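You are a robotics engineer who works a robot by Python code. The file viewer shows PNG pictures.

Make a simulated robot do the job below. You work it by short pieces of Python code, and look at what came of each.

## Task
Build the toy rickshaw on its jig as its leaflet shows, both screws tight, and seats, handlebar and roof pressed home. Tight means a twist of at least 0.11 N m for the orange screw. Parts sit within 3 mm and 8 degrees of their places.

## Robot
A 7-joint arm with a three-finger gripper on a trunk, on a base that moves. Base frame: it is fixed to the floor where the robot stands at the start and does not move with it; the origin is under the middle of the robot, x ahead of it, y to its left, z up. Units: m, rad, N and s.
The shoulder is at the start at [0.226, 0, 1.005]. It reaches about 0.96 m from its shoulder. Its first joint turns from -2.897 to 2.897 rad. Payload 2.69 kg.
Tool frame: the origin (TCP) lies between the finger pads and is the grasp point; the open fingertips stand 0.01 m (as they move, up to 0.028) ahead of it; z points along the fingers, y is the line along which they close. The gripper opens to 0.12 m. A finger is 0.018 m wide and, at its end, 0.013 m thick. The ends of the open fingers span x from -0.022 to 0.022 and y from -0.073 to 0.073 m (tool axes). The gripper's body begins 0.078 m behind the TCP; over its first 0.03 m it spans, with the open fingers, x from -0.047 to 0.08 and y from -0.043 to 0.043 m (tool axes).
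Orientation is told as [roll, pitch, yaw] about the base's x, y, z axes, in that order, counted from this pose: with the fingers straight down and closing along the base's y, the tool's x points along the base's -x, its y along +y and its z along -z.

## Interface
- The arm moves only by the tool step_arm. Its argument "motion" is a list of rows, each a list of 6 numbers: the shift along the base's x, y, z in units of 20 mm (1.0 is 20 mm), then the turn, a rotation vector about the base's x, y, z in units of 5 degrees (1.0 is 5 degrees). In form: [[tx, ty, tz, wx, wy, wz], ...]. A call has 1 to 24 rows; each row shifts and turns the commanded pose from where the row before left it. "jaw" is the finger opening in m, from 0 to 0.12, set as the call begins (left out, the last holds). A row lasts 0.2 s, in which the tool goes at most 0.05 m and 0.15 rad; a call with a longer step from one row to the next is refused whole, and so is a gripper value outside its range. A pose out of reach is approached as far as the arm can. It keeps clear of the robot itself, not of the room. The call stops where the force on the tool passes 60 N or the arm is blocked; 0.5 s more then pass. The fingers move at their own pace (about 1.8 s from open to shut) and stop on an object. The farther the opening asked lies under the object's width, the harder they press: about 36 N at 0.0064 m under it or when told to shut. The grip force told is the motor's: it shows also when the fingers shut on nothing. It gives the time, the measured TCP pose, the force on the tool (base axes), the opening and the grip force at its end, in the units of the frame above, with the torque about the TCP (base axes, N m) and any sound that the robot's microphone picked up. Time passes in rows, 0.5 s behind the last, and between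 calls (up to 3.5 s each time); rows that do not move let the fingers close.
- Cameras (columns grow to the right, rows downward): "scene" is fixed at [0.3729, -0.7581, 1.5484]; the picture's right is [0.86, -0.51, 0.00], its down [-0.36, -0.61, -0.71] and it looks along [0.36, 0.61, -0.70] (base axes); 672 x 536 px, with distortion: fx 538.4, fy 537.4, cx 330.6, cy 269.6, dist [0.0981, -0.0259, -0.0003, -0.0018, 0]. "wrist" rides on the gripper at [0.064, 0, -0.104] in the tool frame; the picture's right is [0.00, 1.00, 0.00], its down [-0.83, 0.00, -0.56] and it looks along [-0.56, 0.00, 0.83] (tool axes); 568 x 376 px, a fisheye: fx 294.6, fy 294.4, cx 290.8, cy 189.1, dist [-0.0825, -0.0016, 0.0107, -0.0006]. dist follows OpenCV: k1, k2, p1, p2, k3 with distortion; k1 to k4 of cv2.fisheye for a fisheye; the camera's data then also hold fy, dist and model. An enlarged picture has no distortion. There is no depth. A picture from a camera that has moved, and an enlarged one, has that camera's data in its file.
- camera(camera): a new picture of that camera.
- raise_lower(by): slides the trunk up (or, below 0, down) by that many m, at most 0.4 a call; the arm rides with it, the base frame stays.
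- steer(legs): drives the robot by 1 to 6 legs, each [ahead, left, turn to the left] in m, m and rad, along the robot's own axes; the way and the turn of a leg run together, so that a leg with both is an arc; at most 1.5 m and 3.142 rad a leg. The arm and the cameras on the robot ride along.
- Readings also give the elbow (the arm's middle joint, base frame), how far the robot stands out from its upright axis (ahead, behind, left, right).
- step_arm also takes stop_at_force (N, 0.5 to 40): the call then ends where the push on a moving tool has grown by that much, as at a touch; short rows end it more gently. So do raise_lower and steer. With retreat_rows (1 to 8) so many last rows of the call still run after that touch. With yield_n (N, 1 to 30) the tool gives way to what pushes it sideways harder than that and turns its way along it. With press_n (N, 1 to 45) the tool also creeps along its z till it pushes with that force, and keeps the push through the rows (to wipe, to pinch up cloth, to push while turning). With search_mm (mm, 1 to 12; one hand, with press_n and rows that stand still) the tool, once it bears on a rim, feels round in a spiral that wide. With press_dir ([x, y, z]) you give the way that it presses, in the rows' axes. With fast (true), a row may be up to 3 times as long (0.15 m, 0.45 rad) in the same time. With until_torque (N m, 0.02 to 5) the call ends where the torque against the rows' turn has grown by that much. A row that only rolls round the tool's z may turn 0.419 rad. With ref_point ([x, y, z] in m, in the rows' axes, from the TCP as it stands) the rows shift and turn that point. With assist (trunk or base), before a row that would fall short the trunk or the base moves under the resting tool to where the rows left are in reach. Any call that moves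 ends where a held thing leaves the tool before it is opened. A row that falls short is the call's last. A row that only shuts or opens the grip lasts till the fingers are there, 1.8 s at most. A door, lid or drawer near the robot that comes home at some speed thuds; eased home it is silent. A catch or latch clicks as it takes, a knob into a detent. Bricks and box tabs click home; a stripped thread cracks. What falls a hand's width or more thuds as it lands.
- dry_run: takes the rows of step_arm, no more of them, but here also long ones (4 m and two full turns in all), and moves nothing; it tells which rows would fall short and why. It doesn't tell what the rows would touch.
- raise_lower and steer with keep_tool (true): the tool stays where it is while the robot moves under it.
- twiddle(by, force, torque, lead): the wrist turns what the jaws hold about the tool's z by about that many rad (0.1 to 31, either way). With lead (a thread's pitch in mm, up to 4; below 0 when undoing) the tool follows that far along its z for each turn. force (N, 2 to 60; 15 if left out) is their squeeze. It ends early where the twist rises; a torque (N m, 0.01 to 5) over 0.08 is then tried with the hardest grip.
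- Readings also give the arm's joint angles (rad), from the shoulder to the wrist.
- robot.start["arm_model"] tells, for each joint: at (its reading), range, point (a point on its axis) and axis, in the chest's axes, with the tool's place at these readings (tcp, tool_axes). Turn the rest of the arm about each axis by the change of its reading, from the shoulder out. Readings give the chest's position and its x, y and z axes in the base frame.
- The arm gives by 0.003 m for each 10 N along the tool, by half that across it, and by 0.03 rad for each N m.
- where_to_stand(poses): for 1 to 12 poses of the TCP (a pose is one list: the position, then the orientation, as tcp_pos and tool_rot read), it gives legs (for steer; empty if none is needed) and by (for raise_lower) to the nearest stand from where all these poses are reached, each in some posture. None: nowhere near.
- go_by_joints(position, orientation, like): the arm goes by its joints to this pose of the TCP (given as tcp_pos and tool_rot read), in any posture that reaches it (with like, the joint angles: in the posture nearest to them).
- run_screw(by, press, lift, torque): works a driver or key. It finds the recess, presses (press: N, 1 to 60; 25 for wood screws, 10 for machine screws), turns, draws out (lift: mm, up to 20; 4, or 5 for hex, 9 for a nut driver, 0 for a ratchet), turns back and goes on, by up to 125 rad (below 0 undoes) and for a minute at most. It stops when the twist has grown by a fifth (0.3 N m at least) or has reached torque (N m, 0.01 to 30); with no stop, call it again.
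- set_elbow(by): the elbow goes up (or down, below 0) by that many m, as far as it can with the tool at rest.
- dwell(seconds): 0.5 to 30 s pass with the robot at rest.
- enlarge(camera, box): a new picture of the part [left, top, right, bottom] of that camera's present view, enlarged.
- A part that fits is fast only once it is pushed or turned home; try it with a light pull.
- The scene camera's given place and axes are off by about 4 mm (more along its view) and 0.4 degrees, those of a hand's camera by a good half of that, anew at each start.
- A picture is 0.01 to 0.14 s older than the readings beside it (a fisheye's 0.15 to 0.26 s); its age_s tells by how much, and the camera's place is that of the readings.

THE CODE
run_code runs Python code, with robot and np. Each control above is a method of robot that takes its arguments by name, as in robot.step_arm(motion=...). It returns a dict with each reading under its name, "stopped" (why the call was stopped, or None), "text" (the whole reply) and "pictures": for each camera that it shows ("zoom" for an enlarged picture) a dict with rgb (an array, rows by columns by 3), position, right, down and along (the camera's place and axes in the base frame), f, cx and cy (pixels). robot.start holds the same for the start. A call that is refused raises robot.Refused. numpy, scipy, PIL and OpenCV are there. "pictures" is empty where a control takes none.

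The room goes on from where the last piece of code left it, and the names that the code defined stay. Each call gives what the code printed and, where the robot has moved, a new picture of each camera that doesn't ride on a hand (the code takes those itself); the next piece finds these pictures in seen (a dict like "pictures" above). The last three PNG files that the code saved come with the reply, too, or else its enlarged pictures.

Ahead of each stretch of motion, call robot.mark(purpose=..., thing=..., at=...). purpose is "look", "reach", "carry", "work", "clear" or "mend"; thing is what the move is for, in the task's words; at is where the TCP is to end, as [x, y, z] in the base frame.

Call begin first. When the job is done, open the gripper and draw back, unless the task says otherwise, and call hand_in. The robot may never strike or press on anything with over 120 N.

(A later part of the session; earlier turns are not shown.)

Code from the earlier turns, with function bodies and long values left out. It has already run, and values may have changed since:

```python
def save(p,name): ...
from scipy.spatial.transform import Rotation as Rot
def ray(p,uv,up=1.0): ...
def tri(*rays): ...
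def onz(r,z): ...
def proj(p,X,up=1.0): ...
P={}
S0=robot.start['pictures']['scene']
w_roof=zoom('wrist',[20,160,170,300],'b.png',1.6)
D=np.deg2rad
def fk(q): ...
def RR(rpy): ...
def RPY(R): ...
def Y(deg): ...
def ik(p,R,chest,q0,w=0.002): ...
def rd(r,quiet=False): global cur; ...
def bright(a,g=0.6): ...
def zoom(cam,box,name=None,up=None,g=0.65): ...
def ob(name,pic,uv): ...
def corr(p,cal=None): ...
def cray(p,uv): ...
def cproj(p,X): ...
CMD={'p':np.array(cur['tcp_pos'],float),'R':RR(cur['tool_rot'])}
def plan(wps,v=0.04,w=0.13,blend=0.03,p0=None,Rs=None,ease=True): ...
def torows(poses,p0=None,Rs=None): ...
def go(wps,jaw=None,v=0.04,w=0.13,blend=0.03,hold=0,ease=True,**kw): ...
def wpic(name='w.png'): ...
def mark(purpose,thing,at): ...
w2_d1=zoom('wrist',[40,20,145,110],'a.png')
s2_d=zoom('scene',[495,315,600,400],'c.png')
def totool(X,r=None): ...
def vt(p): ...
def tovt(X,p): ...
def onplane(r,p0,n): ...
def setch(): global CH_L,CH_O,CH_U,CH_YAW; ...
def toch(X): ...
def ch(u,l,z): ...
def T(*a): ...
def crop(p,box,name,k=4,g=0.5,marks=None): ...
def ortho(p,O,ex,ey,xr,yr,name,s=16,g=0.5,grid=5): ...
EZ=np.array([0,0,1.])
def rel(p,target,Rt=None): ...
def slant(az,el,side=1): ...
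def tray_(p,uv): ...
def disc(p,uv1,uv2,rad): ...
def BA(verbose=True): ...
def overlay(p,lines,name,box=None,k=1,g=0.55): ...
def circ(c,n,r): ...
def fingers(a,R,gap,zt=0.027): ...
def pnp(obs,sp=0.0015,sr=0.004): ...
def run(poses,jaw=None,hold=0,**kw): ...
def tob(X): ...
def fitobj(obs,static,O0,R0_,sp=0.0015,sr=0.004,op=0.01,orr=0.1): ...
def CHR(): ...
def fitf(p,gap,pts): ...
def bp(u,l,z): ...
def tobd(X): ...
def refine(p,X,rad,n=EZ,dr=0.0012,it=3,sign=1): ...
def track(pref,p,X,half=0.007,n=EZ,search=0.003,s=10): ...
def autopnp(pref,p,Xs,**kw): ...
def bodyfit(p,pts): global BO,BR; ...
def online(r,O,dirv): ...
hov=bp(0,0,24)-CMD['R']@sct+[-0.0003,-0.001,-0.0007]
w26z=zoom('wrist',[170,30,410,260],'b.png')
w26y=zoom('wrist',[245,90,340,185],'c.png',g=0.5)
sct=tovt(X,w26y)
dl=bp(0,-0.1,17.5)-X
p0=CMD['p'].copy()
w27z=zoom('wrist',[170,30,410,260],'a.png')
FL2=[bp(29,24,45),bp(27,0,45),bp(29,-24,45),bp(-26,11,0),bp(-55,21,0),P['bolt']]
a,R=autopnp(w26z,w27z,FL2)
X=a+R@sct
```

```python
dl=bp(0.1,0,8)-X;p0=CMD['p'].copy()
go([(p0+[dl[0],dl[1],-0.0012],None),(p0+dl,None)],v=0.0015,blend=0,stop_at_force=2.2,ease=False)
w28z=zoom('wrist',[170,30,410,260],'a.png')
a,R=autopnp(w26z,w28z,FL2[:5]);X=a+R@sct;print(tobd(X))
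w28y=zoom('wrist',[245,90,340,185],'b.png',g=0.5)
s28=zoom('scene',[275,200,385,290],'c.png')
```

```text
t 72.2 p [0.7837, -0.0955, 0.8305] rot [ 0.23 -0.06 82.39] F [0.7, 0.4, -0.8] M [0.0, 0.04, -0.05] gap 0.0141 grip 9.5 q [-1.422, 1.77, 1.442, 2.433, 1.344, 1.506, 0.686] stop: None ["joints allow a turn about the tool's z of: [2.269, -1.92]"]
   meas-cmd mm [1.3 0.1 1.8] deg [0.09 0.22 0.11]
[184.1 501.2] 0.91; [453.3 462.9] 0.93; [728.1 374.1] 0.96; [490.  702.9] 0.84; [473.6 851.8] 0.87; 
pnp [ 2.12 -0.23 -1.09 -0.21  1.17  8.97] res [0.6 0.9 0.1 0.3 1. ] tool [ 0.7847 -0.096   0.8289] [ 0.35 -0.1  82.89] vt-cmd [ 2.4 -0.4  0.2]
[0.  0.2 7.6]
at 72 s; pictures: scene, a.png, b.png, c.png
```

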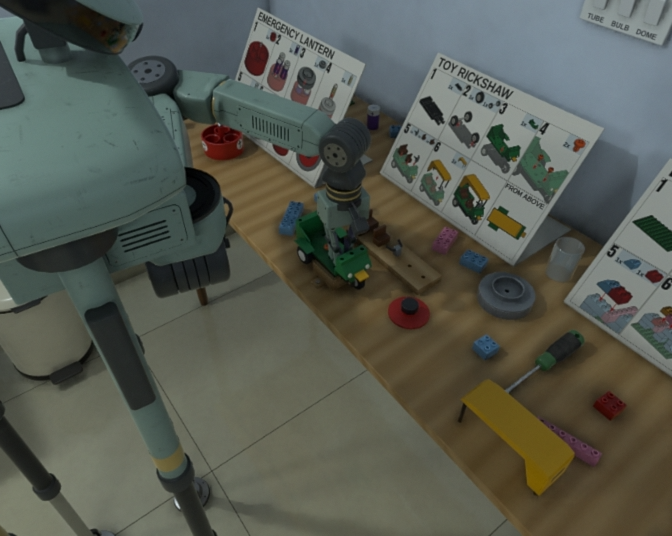

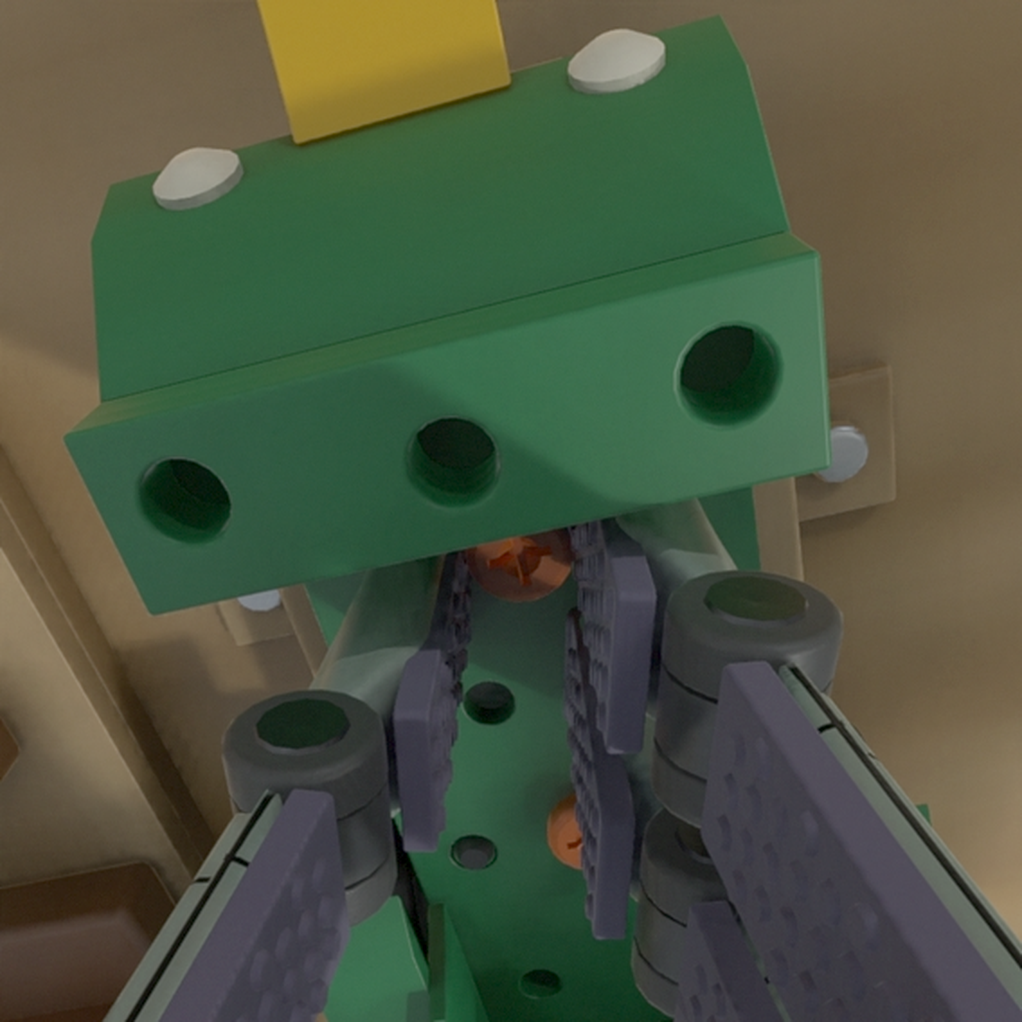

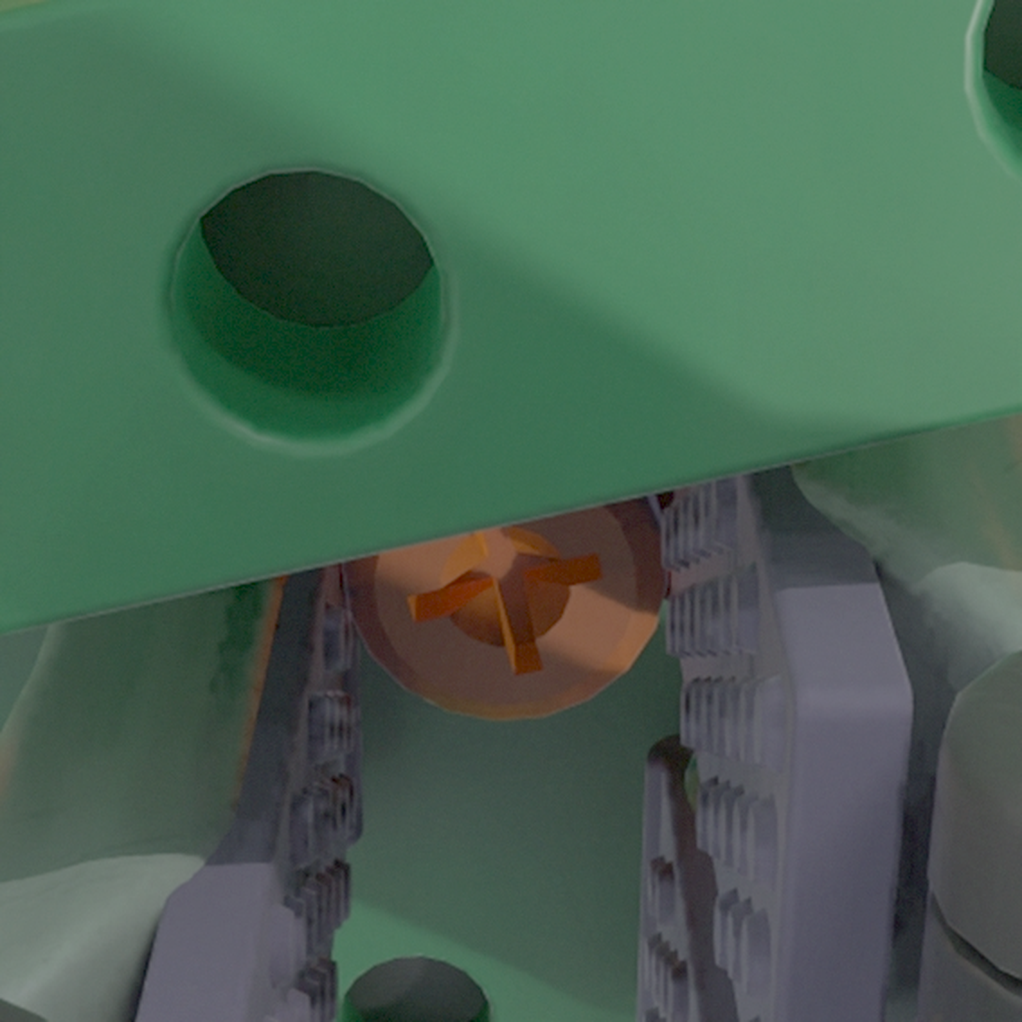

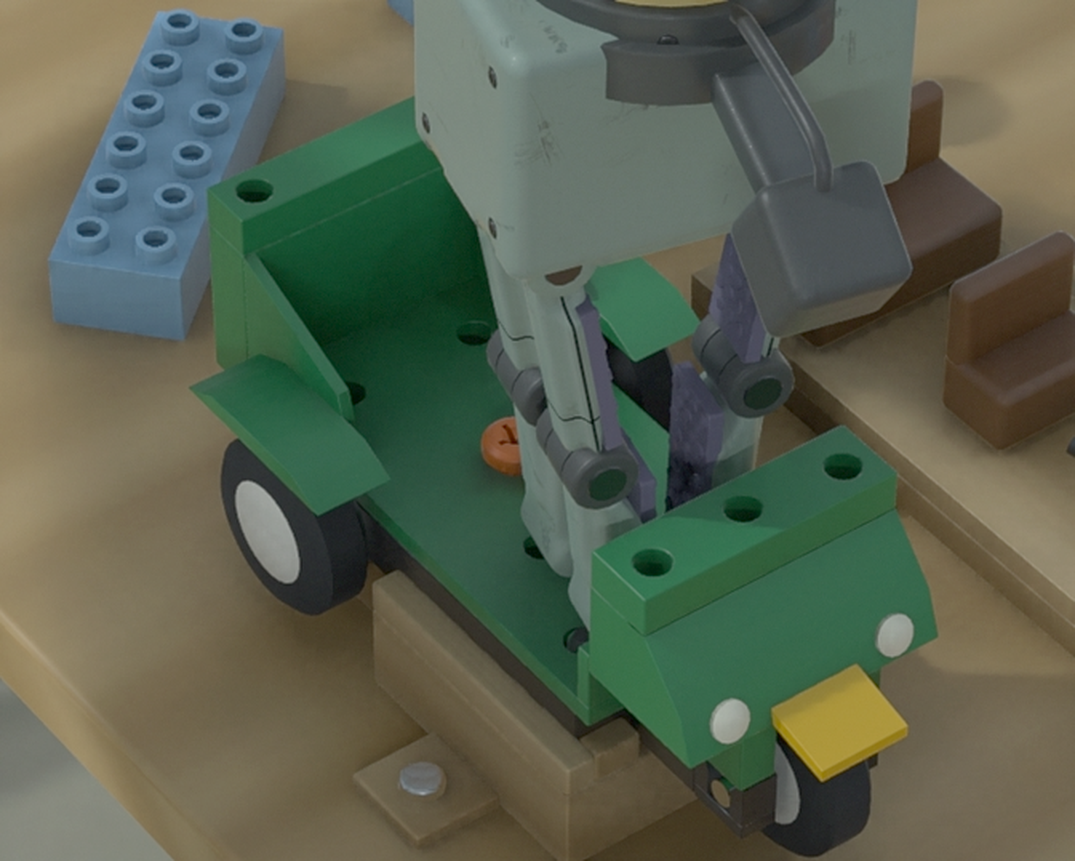

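```python
dn=P['drv_neck'];dt=P['drv_tip'];dv=(dn-dt)/np.linalg.norm(dn-dt);print(dn,dt,dv,np.linalg.norm(dn-dt),P['drv_hole'],np.rad2deg(np.arctan2(dv[1],dv[0])))
ims=[]
for p in (s2_d,w2_d1,w_roof):
    v=dn+0.05*dv-corr(p)['position'];v/=np.linalg.norm(v);e=np.cross(v,dv);e/=np.linalg.norm(e);print(e,v@dv)
    ims.append(ortho(p,dn,dv,e,(-20,120),(-25,25),None,s=7,grid=10))
save(np.vstack(ims),'a.png')
print('leaflet3',onz(cray(S0,(566,303)),0.762),onz(cray(S0,(671,376)),0.762),'glass',onz(cray(S0,(563,274)),0.762),'red brick',onz(cray(S0,(610,405)),0.772),'grey',onz(cray(S0,(507,296)),0.78))
```

```text
[ 0.9585 -0.4656  0.7719] [ 0.8564 -0.4755  0.7692] [0.995  0.0964 0.0259] 0.10260632427921534 [ 1.0471 -0.459   0.791 ] 5.533156586856749
[ 0.0998 -0.9538 -0.2835] 0.613762568695552
[ 0.0941 -0.9925  0.0774] 0.6372662218658822
[ 0.0461 -0.6739  0.7374] 0.616886708999338
leaflet3 [ 1.118  -0.3809  0.762 ] [ 1.1397 -0.583   0.762 ] glass [ 1.1737 -0.3219  0.762 ] red brick [ 0.9984 -0.5744  0.772 ] grey [ 1.0189 -0.3216  0.78  ]
at 72 s; pictures: a.png
```

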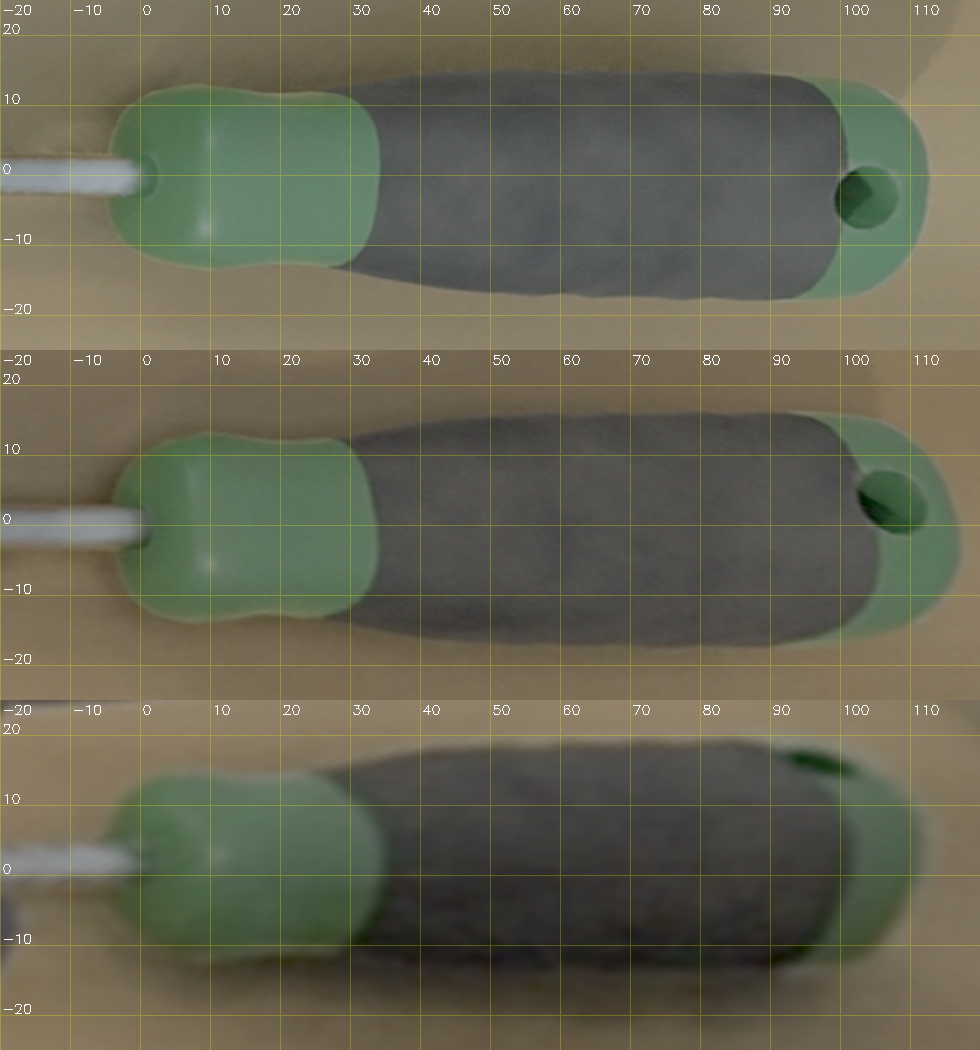

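```python
p0=CMD['p'].copy()
mark('clear','screw',p0+[0,0,0.06])
go([(p0,None)],jaw=0.0185)
go([(p0+[0,0,0.012],None,0.008),(p0+[-0.0003,0.003,0.056],None,0.02)],v=0.02,blend=0.005)
Rd=Y(180+5.7);dg=np.array([1.028,-0.4585,0.789]);pre=dg+[0,0,0.05]
mark('reach','screwdriver',dg)
go([(p0+[0.02,-0.015,0.085],Y(90)),(pre+[-0.02,0.03,0.045],Y(178)),(pre,Rd,0.025)],jaw=0.05,v=0.045,w=0.14,hold=2)
w29=wpic('a.png')
w29z=zoom('wrist',[180,50,400,330],'b.png')
s29=zoom('scene',[275,200,385,290],'c.png')
```

```text
t 72.8 p [0.7846, -0.0956, 0.8301] rot [ 0.23 -0.06 82.39] F [1.0, -0.3, 1.8] M [-0.03, 0.02, 0.03] gap 0.0185 grip 0.1 q [-1.422, 1.77, 1.442, 2.431, 1.342, 1.508, 0.686] stop: None ['mean force: [0.92, -0.14, 1.2]', "joints allow a turn about the tool's z of: [2.269, -1.92]"]
   meas-cmd mm [2.2 0.  1.4] deg [0.09 0.22 0.11]
t 74.3 p [0.7827, -0.0948, 0.8857] rot [ 0.23 -0.06 82.39] F [0.7, 0.6, -0.1] M [0.0, 0.02, 0.04] gap 0.0185 grip 0.1 q [-1.44, 1.822, 1.283, 2.388, 1.189, 1.581, 0.716] stop: None ["joints allow a turn about the tool's z of: [2.269, -0.873]"]
   meas-cmd mm [ 0.6 -2.2  1. ] deg [0.09 0.22 0.11]
t 78.1 p [1.0299, -0.4584, 0.8391] rot [   0.17   -0.17 -174.18] F [0.8, -0.5, 0.0] M [-0.01, 0.02, 0.01] gap 0.0492 grip 0.2 q [-0.084, 1.829, 1.759, 1.196, 1.257, 1.494, -1.178] stop: None ['mean force: [0.3, -0.2, 0.11]', "joints allow a turn about the tool's z of: [4.189, -1.92]"]
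   meas-cmd mm [1.9 0.1 0.1] deg [-0.19  0.15  0.12]
at 78 s; pictures: scene, a.png, b.png, c.png
```

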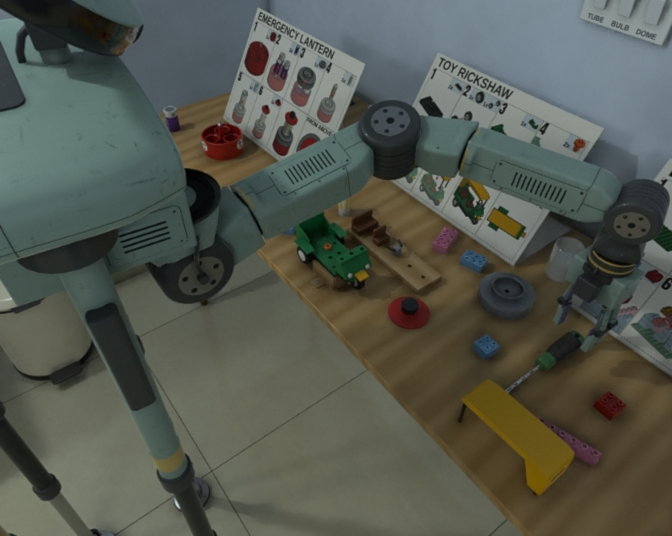

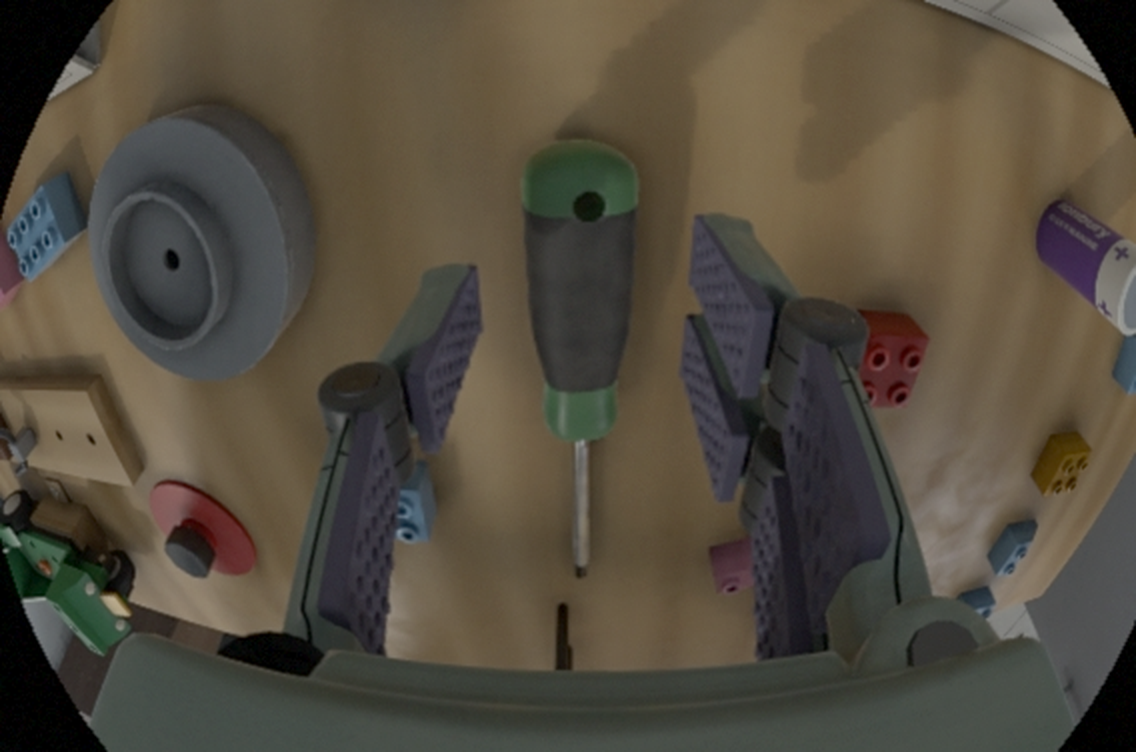

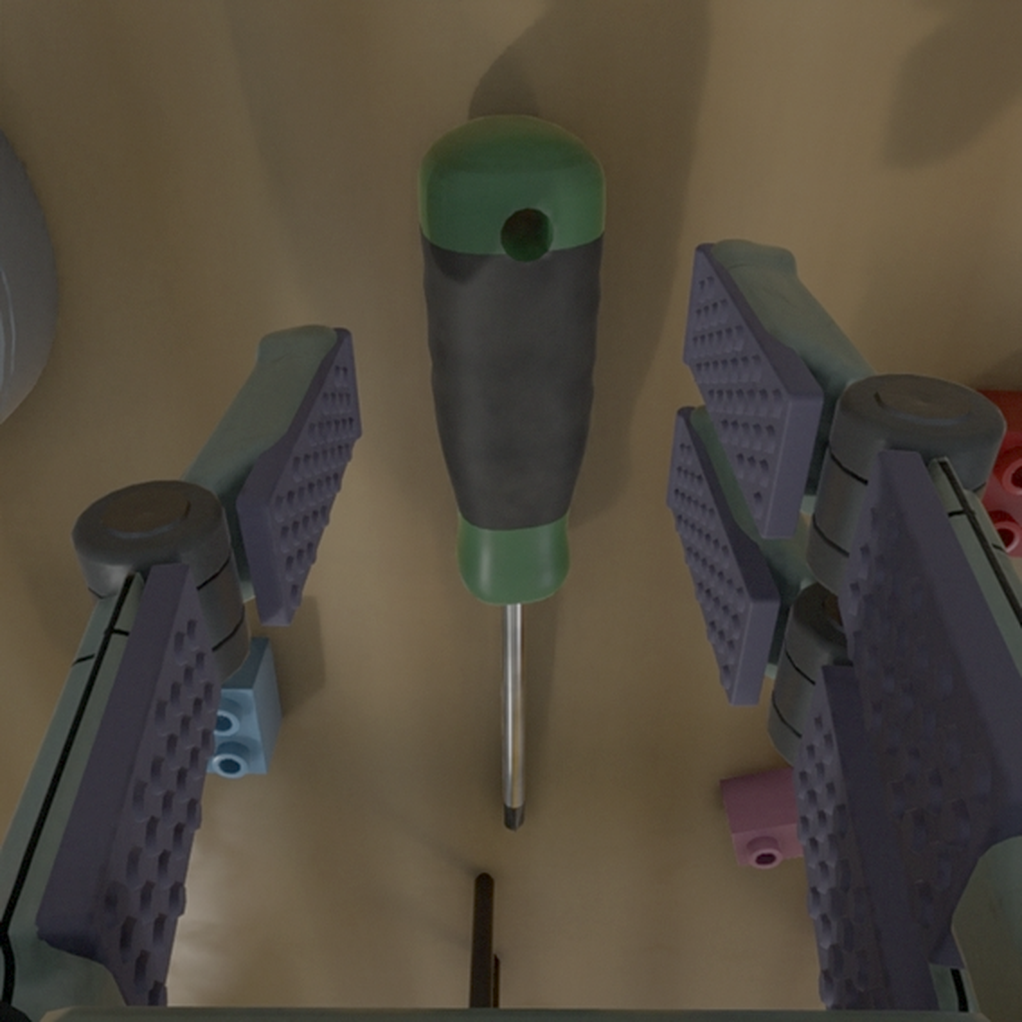

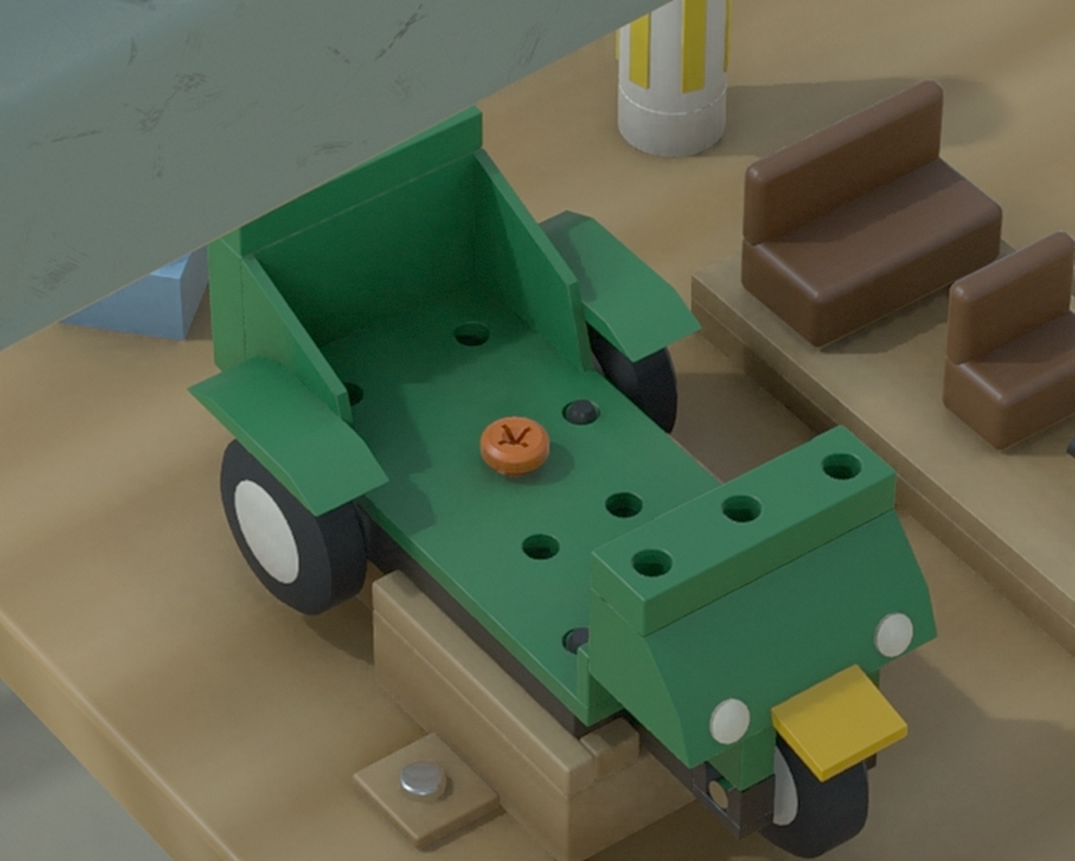

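```python
bodyfit(s29,{'b_F3':(841.5,466.5),'b_F2':(741.5,509),'b_F1':(652,563),'b_bench2':(471,333.5),'b_s1':(540.5,547),'b_s2':(623.5,505)})
print('rear screw top',online(cray(s29,(515,436.5)),bp(-51,0,0),EZ))
a,R=pnp([(w29z,(527,235),P['drv_hole']),(w29z,(513.5,827),P['drv_tip']),(w29z,(230,765),P['bb4']),(w29z,(222,722),P['bb3']),(w29,(131,485),P['tray_c1']),(w29,(85,391),P['tray_c3'])])
hc=np.array([1.0283,-0.4592,0.777])
for uv in [(430,330),(597,330)]: print(tovt(onz(cray(w29z,uv),0.777),w29z))
print(tovt(hc,w29z),tovt(P['drv_tip'],w29z))
chest=np.array(cur['chest position']);qn=np.array(cur['joint angles'])
def horiz(az,tilt=90):
    "tool with yaw az+180, swung up by tilt so that z points to azimuth az"
    Rv=Y(az+180);return Rot.from_rotvec(Rv[:,1]*D(tilt)).as_matrix()@Rv
print(horiz(-83)[:,2],horiz(-83)[:,0])
for az in (-50,-65,-83):
    q=qn.copy();print('az',az)
    tp=bp(-26,-11,-5)+[0,0,0.172]
    wps=[(dg+[0,0,0.06],horiz(5.7,10)),(np.array([0.97,-0.33,0.97]),horiz(-15,50)),(tp+[0.02,-0.02,0.085],horiz(az,88)),(tp,horiz(az,88)),(tp,horiz(az,0))]
    ps=plan(wps,p0=dg,Rs=Rd)
    for i,(pp,Rr) in enumerate(ps):
        q,e=ik(pp,Rr,chest,q)
        if i%3==0 or i==len(ps)-1: print(i,np.round(pp,3),'tip',np.round(pp+Rr@[-0.172,0,0.0195],3),np.round(q,2),round(e,4),'elbow',np.round(fk(q)[2][3]+chest,2))
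```

```text
body moved [-1.35  0.39 -6.41] res 0.4
rear screw top (np.float64(7.237065382772134), np.float64(0.46569734231193505))
pnp [ 1.19  0.97 -1.48 -6.84  9.64  3.22] res [1.5 6.6 1.4 0.1 3.3 1.5] tool [ 1.0307 -0.4585  0.8386] [   0.56   -0.73 -174.04] vt-cmd [ 2.7  0.  -0.4]
[-0.0062 -0.0168  0.0615]
[-0.0062  0.0156  0.0619]
[-0.0017 -0.0001  0.0617] [-0.1742 -0.0018  0.0716]
[ 0.1219 -0.9925  0.    ] [0. 0. 1.]
az -50
0 [ 1.028 -0.458  0.809] tip [ 0.858 -0.475  0.779] [-0.1   1.81  1.8   1.28  1.33  1.41 -1.24] 0.0 elbow [ 0.83 -0.15  1.08]
3 [ 1.01  -0.418  0.887] tip [ 0.858 -0.418  0.803] [-0.34  2.03  1.71  1.73  1.53  1.26 -1.4 ] 0.0 elbow [ 0.8  -0.07  1.16]
6 [ 0.981 -0.355  0.946] tip [ 0.869 -0.336  0.816] [-0.71  2.14  1.53  2.15  1.83  1.1  -1.49] 0.0 elbow [0.73 0.02 1.2 ]
9 [ 0.929 -0.277  0.989] tip [ 0.859 -0.254  0.832] [-1.22  2.    1.29  2.51  2.11  0.89 -1.4 ] 0.0 elbow [0.62 0.14 1.16]
12 [ 0.859 -0.189  1.021] tip [ 0.829 -0.177  0.851] [-1.75  1.61  1.2   2.57  1.54  0.5  -0.38] 0.0264 elbow [0.45 0.21 1.03]
15 [ 0.793 -0.104  1.045] tip [ 0.8   -0.113  0.872] [-2.02  0.99  1.13  2.53  0.93  0.88  0.48] 0.0 elbow [0.37 0.14 0.82]
18 [ 0.768 -0.078  0.97 ] tip [ 0.768 -0.077  0.797] [-2.24  0.84  1.32  2.52  0.95  1.11  0.67] 0.0 elbow [0.34 0.08 0.77]
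21 [ 0.768 -0.077  0.969] tip [ 0.727 -0.028  0.809] [-2.09  1.2   1.14  2.51  0.97  1.15  0.46] 0.0 elbow [0.34 0.16 0.89]
24 [ 0.768 -0.077  0.969] tip [0.691 0.014 0.844] [-1.95  1.54  1.03  2.46  0.96  1.25  0.29] 0.0 elbow [0.38 0.2  1.01]
27 [ 0.768 -0.077  0.969] tip [0.667 0.043 0.897] [-1.79  1.85  1.03  2.38  0.93  1.4   0.16] 0.0 elbow [0.43 0.19 1.12]
30 [ 0.768 -0.077  0.969] tip [0.658 0.054 0.95 ] [-1.63  2.08  1.11  2.3   0.9   1.54  0.09] 0.0 elbow [0.49 0.16 1.19]
az -65
0 [ 1.028 -0.458  0.809] tip [ 0.858 -0.475  0.78 ] [-0.1   1.81  1.8   1.28  1.33  1.41 -1.24] 0.0 elbow [ 0.83 -0.15  1.08]
3 [ 1.009 -0.416  0.889] tip [ 0.858 -0.416  0.803] [-0.35  2.03  1.7   1.75  1.53  1.26 -1.41] 0.0 elbow [ 0.8  -0.07  1.16]
6 [ 0.98  -0.352  0.949] tip [ 0.87  -0.332  0.817] [-0.73  2.14  1.52  2.17  1.84  1.1  -1.49] 0.0 elbow [0.73 0.02 1.2 ]
9 [ 0.927 -0.276  0.99 ] tip [ 0.859 -0.25   0.833] [-1.26  1.97  1.29  2.5   2.07  0.81 -1.3 ] 0.0 elbow [0.61 0.15 1.15]
12 [ 0.862 -0.192  1.02 ] tip [ 0.83  -0.178  0.85 ] [-1.74  1.52  1.22  2.57  1.39  0.54 -0.16] 0.0012 elbow [0.45 0.21 1.  ]
15 [ 0.798 -0.11   1.048] tip [ 0.799 -0.118  0.875] [-1.83  0.97  1.05  2.38  0.8   1.07  0.59] 0.0 elbow [0.43 0.15 0.82]
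18 [ 0.769 -0.078  0.972] tip [ 0.771 -0.083  0.799] [-2.02  0.78  1.2   2.35  0.82  1.32  0.76] 0.0 elbow [0.4  0.1  0.76]
21 [ 0.768 -0.077  0.969] tip [ 0.743 -0.023  0.807] [-1.92  1.1   1.09  2.36  0.88  1.37  0.63] 0.0 elbow [0.4  0.17 0.86]
24 [ 0.768 -0.077  0.969] tip [0.719 0.029 0.842] [-1.81  1.41  1.02  2.36  0.92  1.45  0.48] 0.0 elbow [0.42 0.2  0.97]
27 [ 0.768 -0.077  0.969] tip [0.702 0.065 0.896] [-1.68  1.71  1.01  2.33  0.95  1.56  0.35] 0.0 elbow [0.47 0.2  1.07]
30 [ 0.768 -0.077  0.969] tip [0.695 0.079 0.95 ] [-1.55  1.94  1.07  2.3   0.96  1.67  0.26] 0.0 elbow [0.52 0.18 1.15]
az -83
0 [ 1.028 -0.458  0.809] tip [ 0.858 -0.475  0.779] [-0.1   1.81  1.8   1.28  1.33  1.41 -1.24] 0.0 elbow [ 0.83 -0.15  1.08]
3 [ 1.009 -0.416  0.889] tip [ 0.858 -0.416  0.803] [-0.35  2.03  1.71  1.75  1.53  1.26 -1.41] 0.0 elbow [ 0.8  -0.07  1.16]
6 [ 0.98  -0.352  0.949] tip [ 0.87  -0.332  0.817] [-0.73  2.14  1.52  2.17  1.84  1.1  -1.49] 0.0 elbow [0.73 0.02 1.2 ]
9 [ 0.936 -0.286  0.986] tip [ 0.862 -0.258  0.832] [-1.22  1.99  1.31  2.46  2.02  0.79 -1.27] 0.0 elbow [0.62 0.14 1.16]
12 [ 0.883 -0.219  1.01 ] tip [ 0.839 -0.196  0.844] [-1.59  1.58  1.24  2.49  1.4   0.58 -0.21] 0.0 elbow [0.5  0.21 1.02]
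15 [ 0.83  -0.151  1.035] tip [ 0.814 -0.145  0.863] [-1.65  1.09  1.08  2.33  0.86  1.05  0.51] 0.0 elbow [0.48 0.18 0.85]
18 [ 0.783 -0.092  1.031] tip [ 0.785 -0.106  0.858] [-1.66  0.91  1.01  2.16  0.6   1.41  0.79] 0.0 elbow [0.48 0.15 0.8 ]
21 [ 0.768 -0.077  0.969] tip [ 0.766 -0.061  0.797] [-1.75  0.9   1.08  2.17  0.71  1.56  0.83] 0.0 elbow [0.46 0.14 0.79]
24 [ 0.768 -0.077  0.969] tip [0.758 0.003 0.816] [-1.69  1.16  1.02  2.2   0.81  1.61  0.76] 0.0 elbow [0.47 0.19 0.88]
27 [ 0.768 -0.077  0.969] tip [0.752 0.055 0.858] [-1.62  1.42  0.98  2.24  0.9   1.68  0.66] 0.0 elbow [0.49 0.21 0.97]
30 [ 0.768 -0.077  0.969] tip [0.748 0.086 0.917] [-1.52  1.67  0.99  2.28  0.99  1.76  0.54] 0.0 elbow [0.53 0.2  1.06]
32 [ 0.768 -0.077  0.969] tip [0.747 0.093 0.95 ] [-1.46  1.8   1.02  2.3   1.02  1.8   0.48] 0.0 elbow [0.55 0.19 1.1 ]
at 78 s; pictures: none, as the robot has not moved
```

```python
gp=CMD['p']+Rd@np.array([-0.0015,-0.0007,0.0492])
mark('reach','screwdriver',gp)
go([(gp,None)],v=0.016)
go([(gp,None)],jaw=0.030,hold=2)
DRV_HOME=(CMD['p'].copy(),CMD['R'].copy())
w30z=zoom('wrist',[180,50,400,345],'a.png')
s30=zoom('scene',[495,290,625,400],'b.png')
Rh=horiz(-83.5,87.6)
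tp=bp(-26,-11,12)-Rh@np.array([-0.172,0.0004,0.020])
def slerp(A,B,t): return Rot.from_rotvec(Rot.from_matrix(B@A.T).as_rotvec()*t).as_matrix()@A
wps=[(gp+[0,0.002,0.04],slerp(Rd,Rh,0.03),0.02),(gp+[-0.015,0.04,0.15],slerp(Rd,Rh,0.3)),(np.array([0.92,-0.22,1.04]),slerp(Rd,Rh,0.8)),(tp+[0.01,0.0,0.06],Rh),(tp,Rh,0.02)]
ps=plan(wps,w=0.12,blend=0.025);q=np.array(cur['joint angles']);print(len(ps))
for i,(pp,Rr) in enumerate(ps):
    q,e=ik(pp,Rr,chest,q)
    if i%2==0 or i==len(ps)-1: print(i,np.round(pp,3),'tip',np.round(pp+Rr@[-0.172,0,0.0195],3),tobd(pp+Rr@[-0.172,0,0.0195]),np.round(q,2),round(e,4),'elbow',np.round(fk(q)[2][3]+chest,2))
print(robot.dry_run(motion=torows(ps[:23]+[ps[-1]]))['text'])
```

```text
t 79.3 p [1.028, -0.4595, 0.7905] rot [   0.06   -0.23 -174.24] F [0.0, 0.3, 0.5] M [0.01, -0.01, 0.0] gap 0.0492 grip 0.1 q [-0.089, 1.77, 1.799, 1.227, 1.3, 1.426, -1.197] stop: None ["joints allow a turn about the tool's z of: [4.189, -2.094]"]
   meas-cmd mm [ 1.6 -1.5  0.7] deg [-0.08  0.22  0.06]
t 80.5 p [1.028, -0.4593, 0.7907] rot [   0.06   -0.23 -174.24] F [-0.5, 0.1, -0.3] M [0.0, -0.03, 0.0] gap 0.0327 grip 14.4 q [-0.089, 1.77, 1.799, 1.227, 1.3, 1.426, -1.197] stop: None ['mean force: [0.14, -0.24, 0.28]', "joints allow a turn about the tool's z of: [4.189, -2.094]"]
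   meas-cmd mm [ 1.6 -1.3  0.9] deg [-0.08  0.22  0.06]
25
0 [ 1.026 -0.457  0.8  ] tip [ 0.855 -0.473  0.779] [376.7  34.7 -23.4] [-0.1   1.79  1.79  1.25  1.3   1.42 -1.2 ] 0.0 elbow [ 0.83 -0.15  1.07]
2 [ 1.025 -0.452  0.841] tip [ 0.855 -0.459  0.809] [362.5  35.6   7.4] [-0.18  1.85  1.73  1.35  1.31  1.39 -1.18] 0.0 elbow [ 0.83 -0.13  1.1 ]
4 [ 1.019 -0.436  0.887] tip [ 0.855 -0.425  0.831] [328.8  39.6  28.8] [-0.35  1.9   1.62  1.58  1.36  1.26 -1.12] 0.0 elbow [ 0.81 -0.07  1.12]
6 [ 1.012 -0.419  0.933] tip [ 0.861 -0.394  0.851] [298.8  48.7  49. ] [-0.53  1.91  1.5   1.74  1.41  1.14 -1.01] 0.0 elbow [ 0.79 -0.01  1.13]
8 [ 0.993 -0.379  0.96 ] tip [ 0.861 -0.345  0.853] [250.2  53.3  51.3] [-0.76  1.84  1.38  1.94  1.45  1.02 -0.87] 0.0 elbow [0.75 0.06 1.11]
10 [ 0.972 -0.334  0.983] tip [ 0.862 -0.297  0.854] [202.5  59.7  51.9] [-0.97  1.7   1.27  2.09  1.44  0.93 -0.63] 0.0 elbow [0.71 0.12 1.06]
12 [ 0.952 -0.288  1.005] tip [ 0.867 -0.255  0.858] [160.8  68.5  56.1] [-1.13  1.51  1.18  2.15  1.34  0.92 -0.29] 0.0 elbow [0.66 0.16 1.  ]
14 [ 0.931 -0.243  1.028] tip [ 0.873 -0.218  0.867] [124.9  78.4  64.9] [-1.23  1.3   1.08  2.15  1.17  0.99  0.07] 0.0 elbow [0.63 0.17 0.93]
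16 [ 0.894 -0.192  1.041] tip [ 0.859 -0.178  0.872] [83.3 68.6 70.2] [-1.32  1.12  0.98  2.15  1.    1.13  0.34] 0.0 elbow [0.59 0.16 0.87]
18 [ 0.841 -0.134  1.044] tip [ 0.823 -0.131  0.872] [32.9 37.7 69.5] [-1.44  0.97  0.9   2.15  0.83  1.31  0.52] 0.0 elbow [0.55 0.15 0.82]
20 [ 0.789 -0.077  1.046] tip [ 0.787 -0.087  0.873] [-14.8   6.6  70.6] [-1.53  0.87  0.82  2.1   0.66  1.5   0.65] 0.0 elbow [0.52 0.14 0.79]
22 [ 0.772 -0.065  1.016] tip [ 0.773 -0.077  0.843] [-26.   -5.8  41.1] [-1.59  0.77  0.85  2.11  0.67  1.59  0.7 ] 0.0 elbow [0.5  0.12 0.76]
24 [ 0.767 -0.065  0.987] tip [ 0.769 -0.077  0.814] [-26.5 -10.6  12. ] [-1.63  0.7   0.89  2.12  0.71  1.64  0.73] 0.0 elbow [0.49 0.1  0.74]
every row is in reach
at 81 s; pictures: scene, a.png, b.png
```

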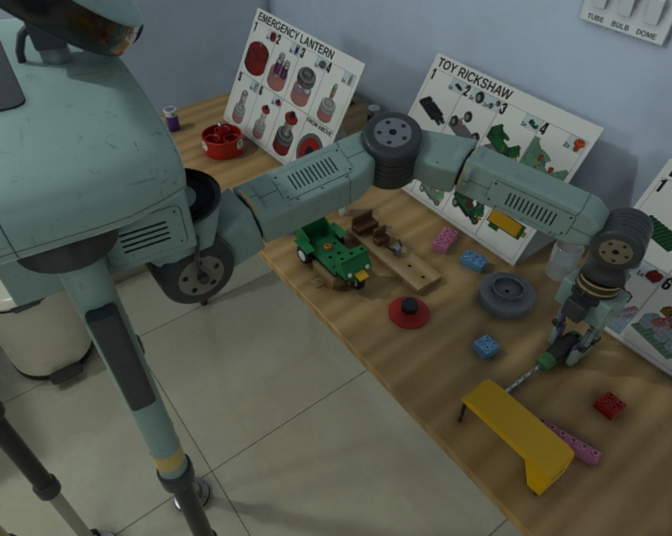

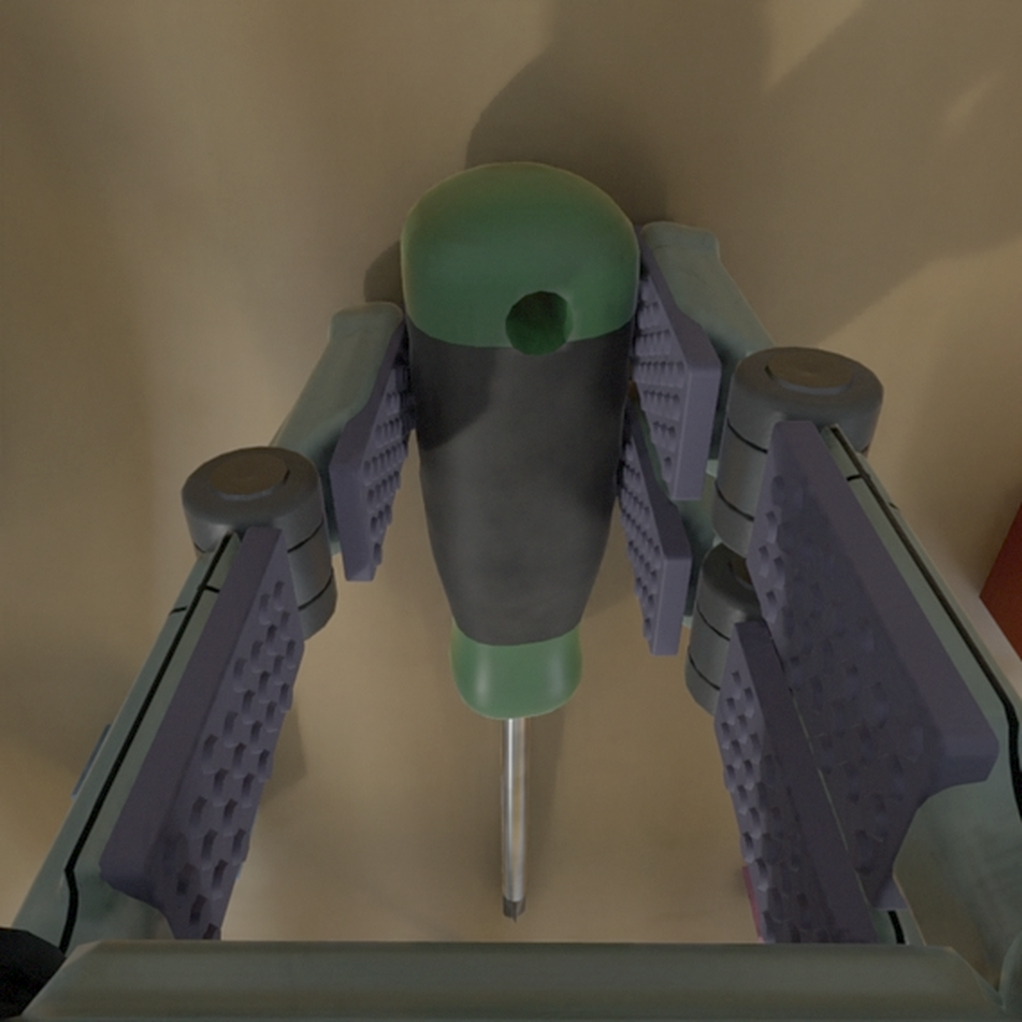

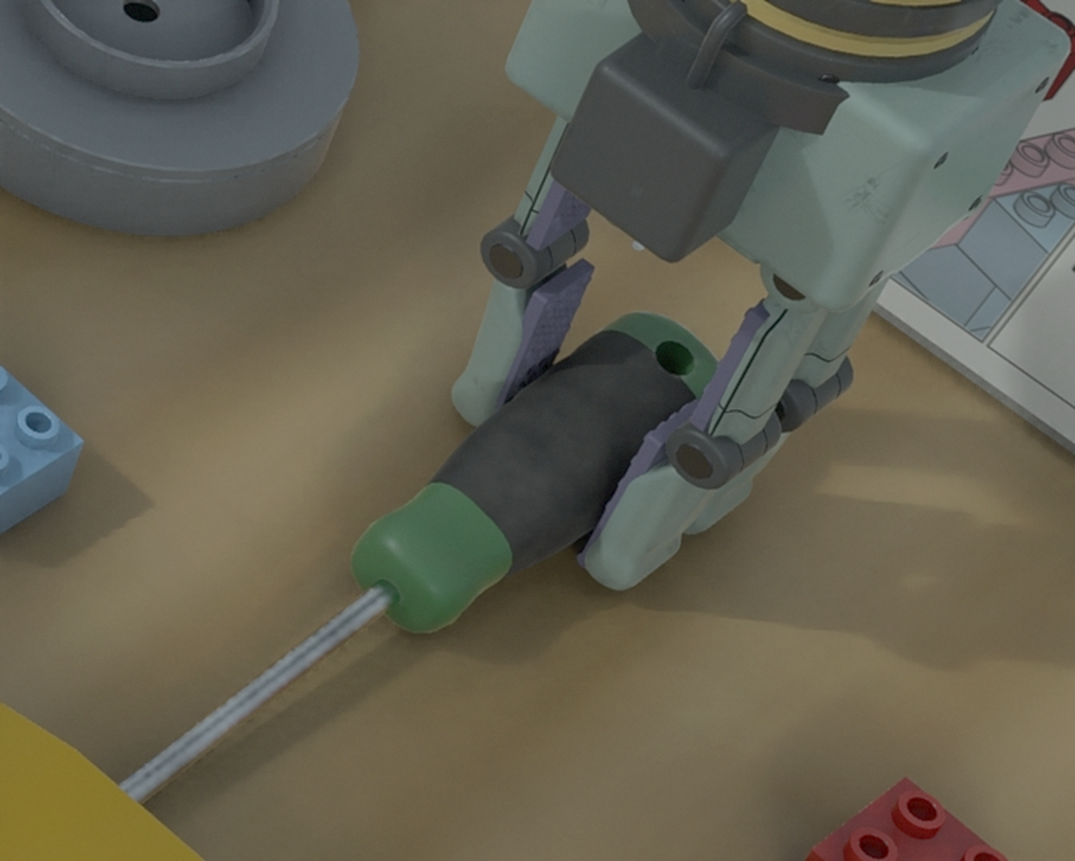

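```python
tp=bp(-26,-11,14)-Rh@np.array([-0.172,0.0004,0.020])
wps[3]=(tp+[0.01,0.0,0.06],Rh);wps[4]=(tp,Rh,0.022)
ps=plan(wps,w=0.135,v=0.045,blend=0.025);print(len(ps))
mark('carry','screwdriver',tp-[0,0,0.019])
run(ps,hold=24-len(ps))
w31=wpic('a.png')
w31z=zoom('wrist',[230,250,350,345],'b.png')
s31=zoom('scene',[275,200,385,290],'c.png')
print(cur['elbow'])
```

```text
23
t 85.5 p [0.7667, -0.0662, 0.9912] rot [-1.66 87.61 94.71] F [-0.4, 0.4, -1.1] M [-0.03, -0.01, -0.01] gap 0.0327 grip 14.0 q [-1.639, 0.724, 0.908, 2.121, 0.693, 1.621, 0.742] stop: None ["joints allow a turn about the tool's z of: [2.443, -4.363]"]
   meas-cmd mm [-0.4 -1.6  2.2] deg [ 0.   -0.07 -0.13]
[0.4908, 0.1046, 0.7474]
at 85 s; pictures: scene, a.png, b.png, c.png
```

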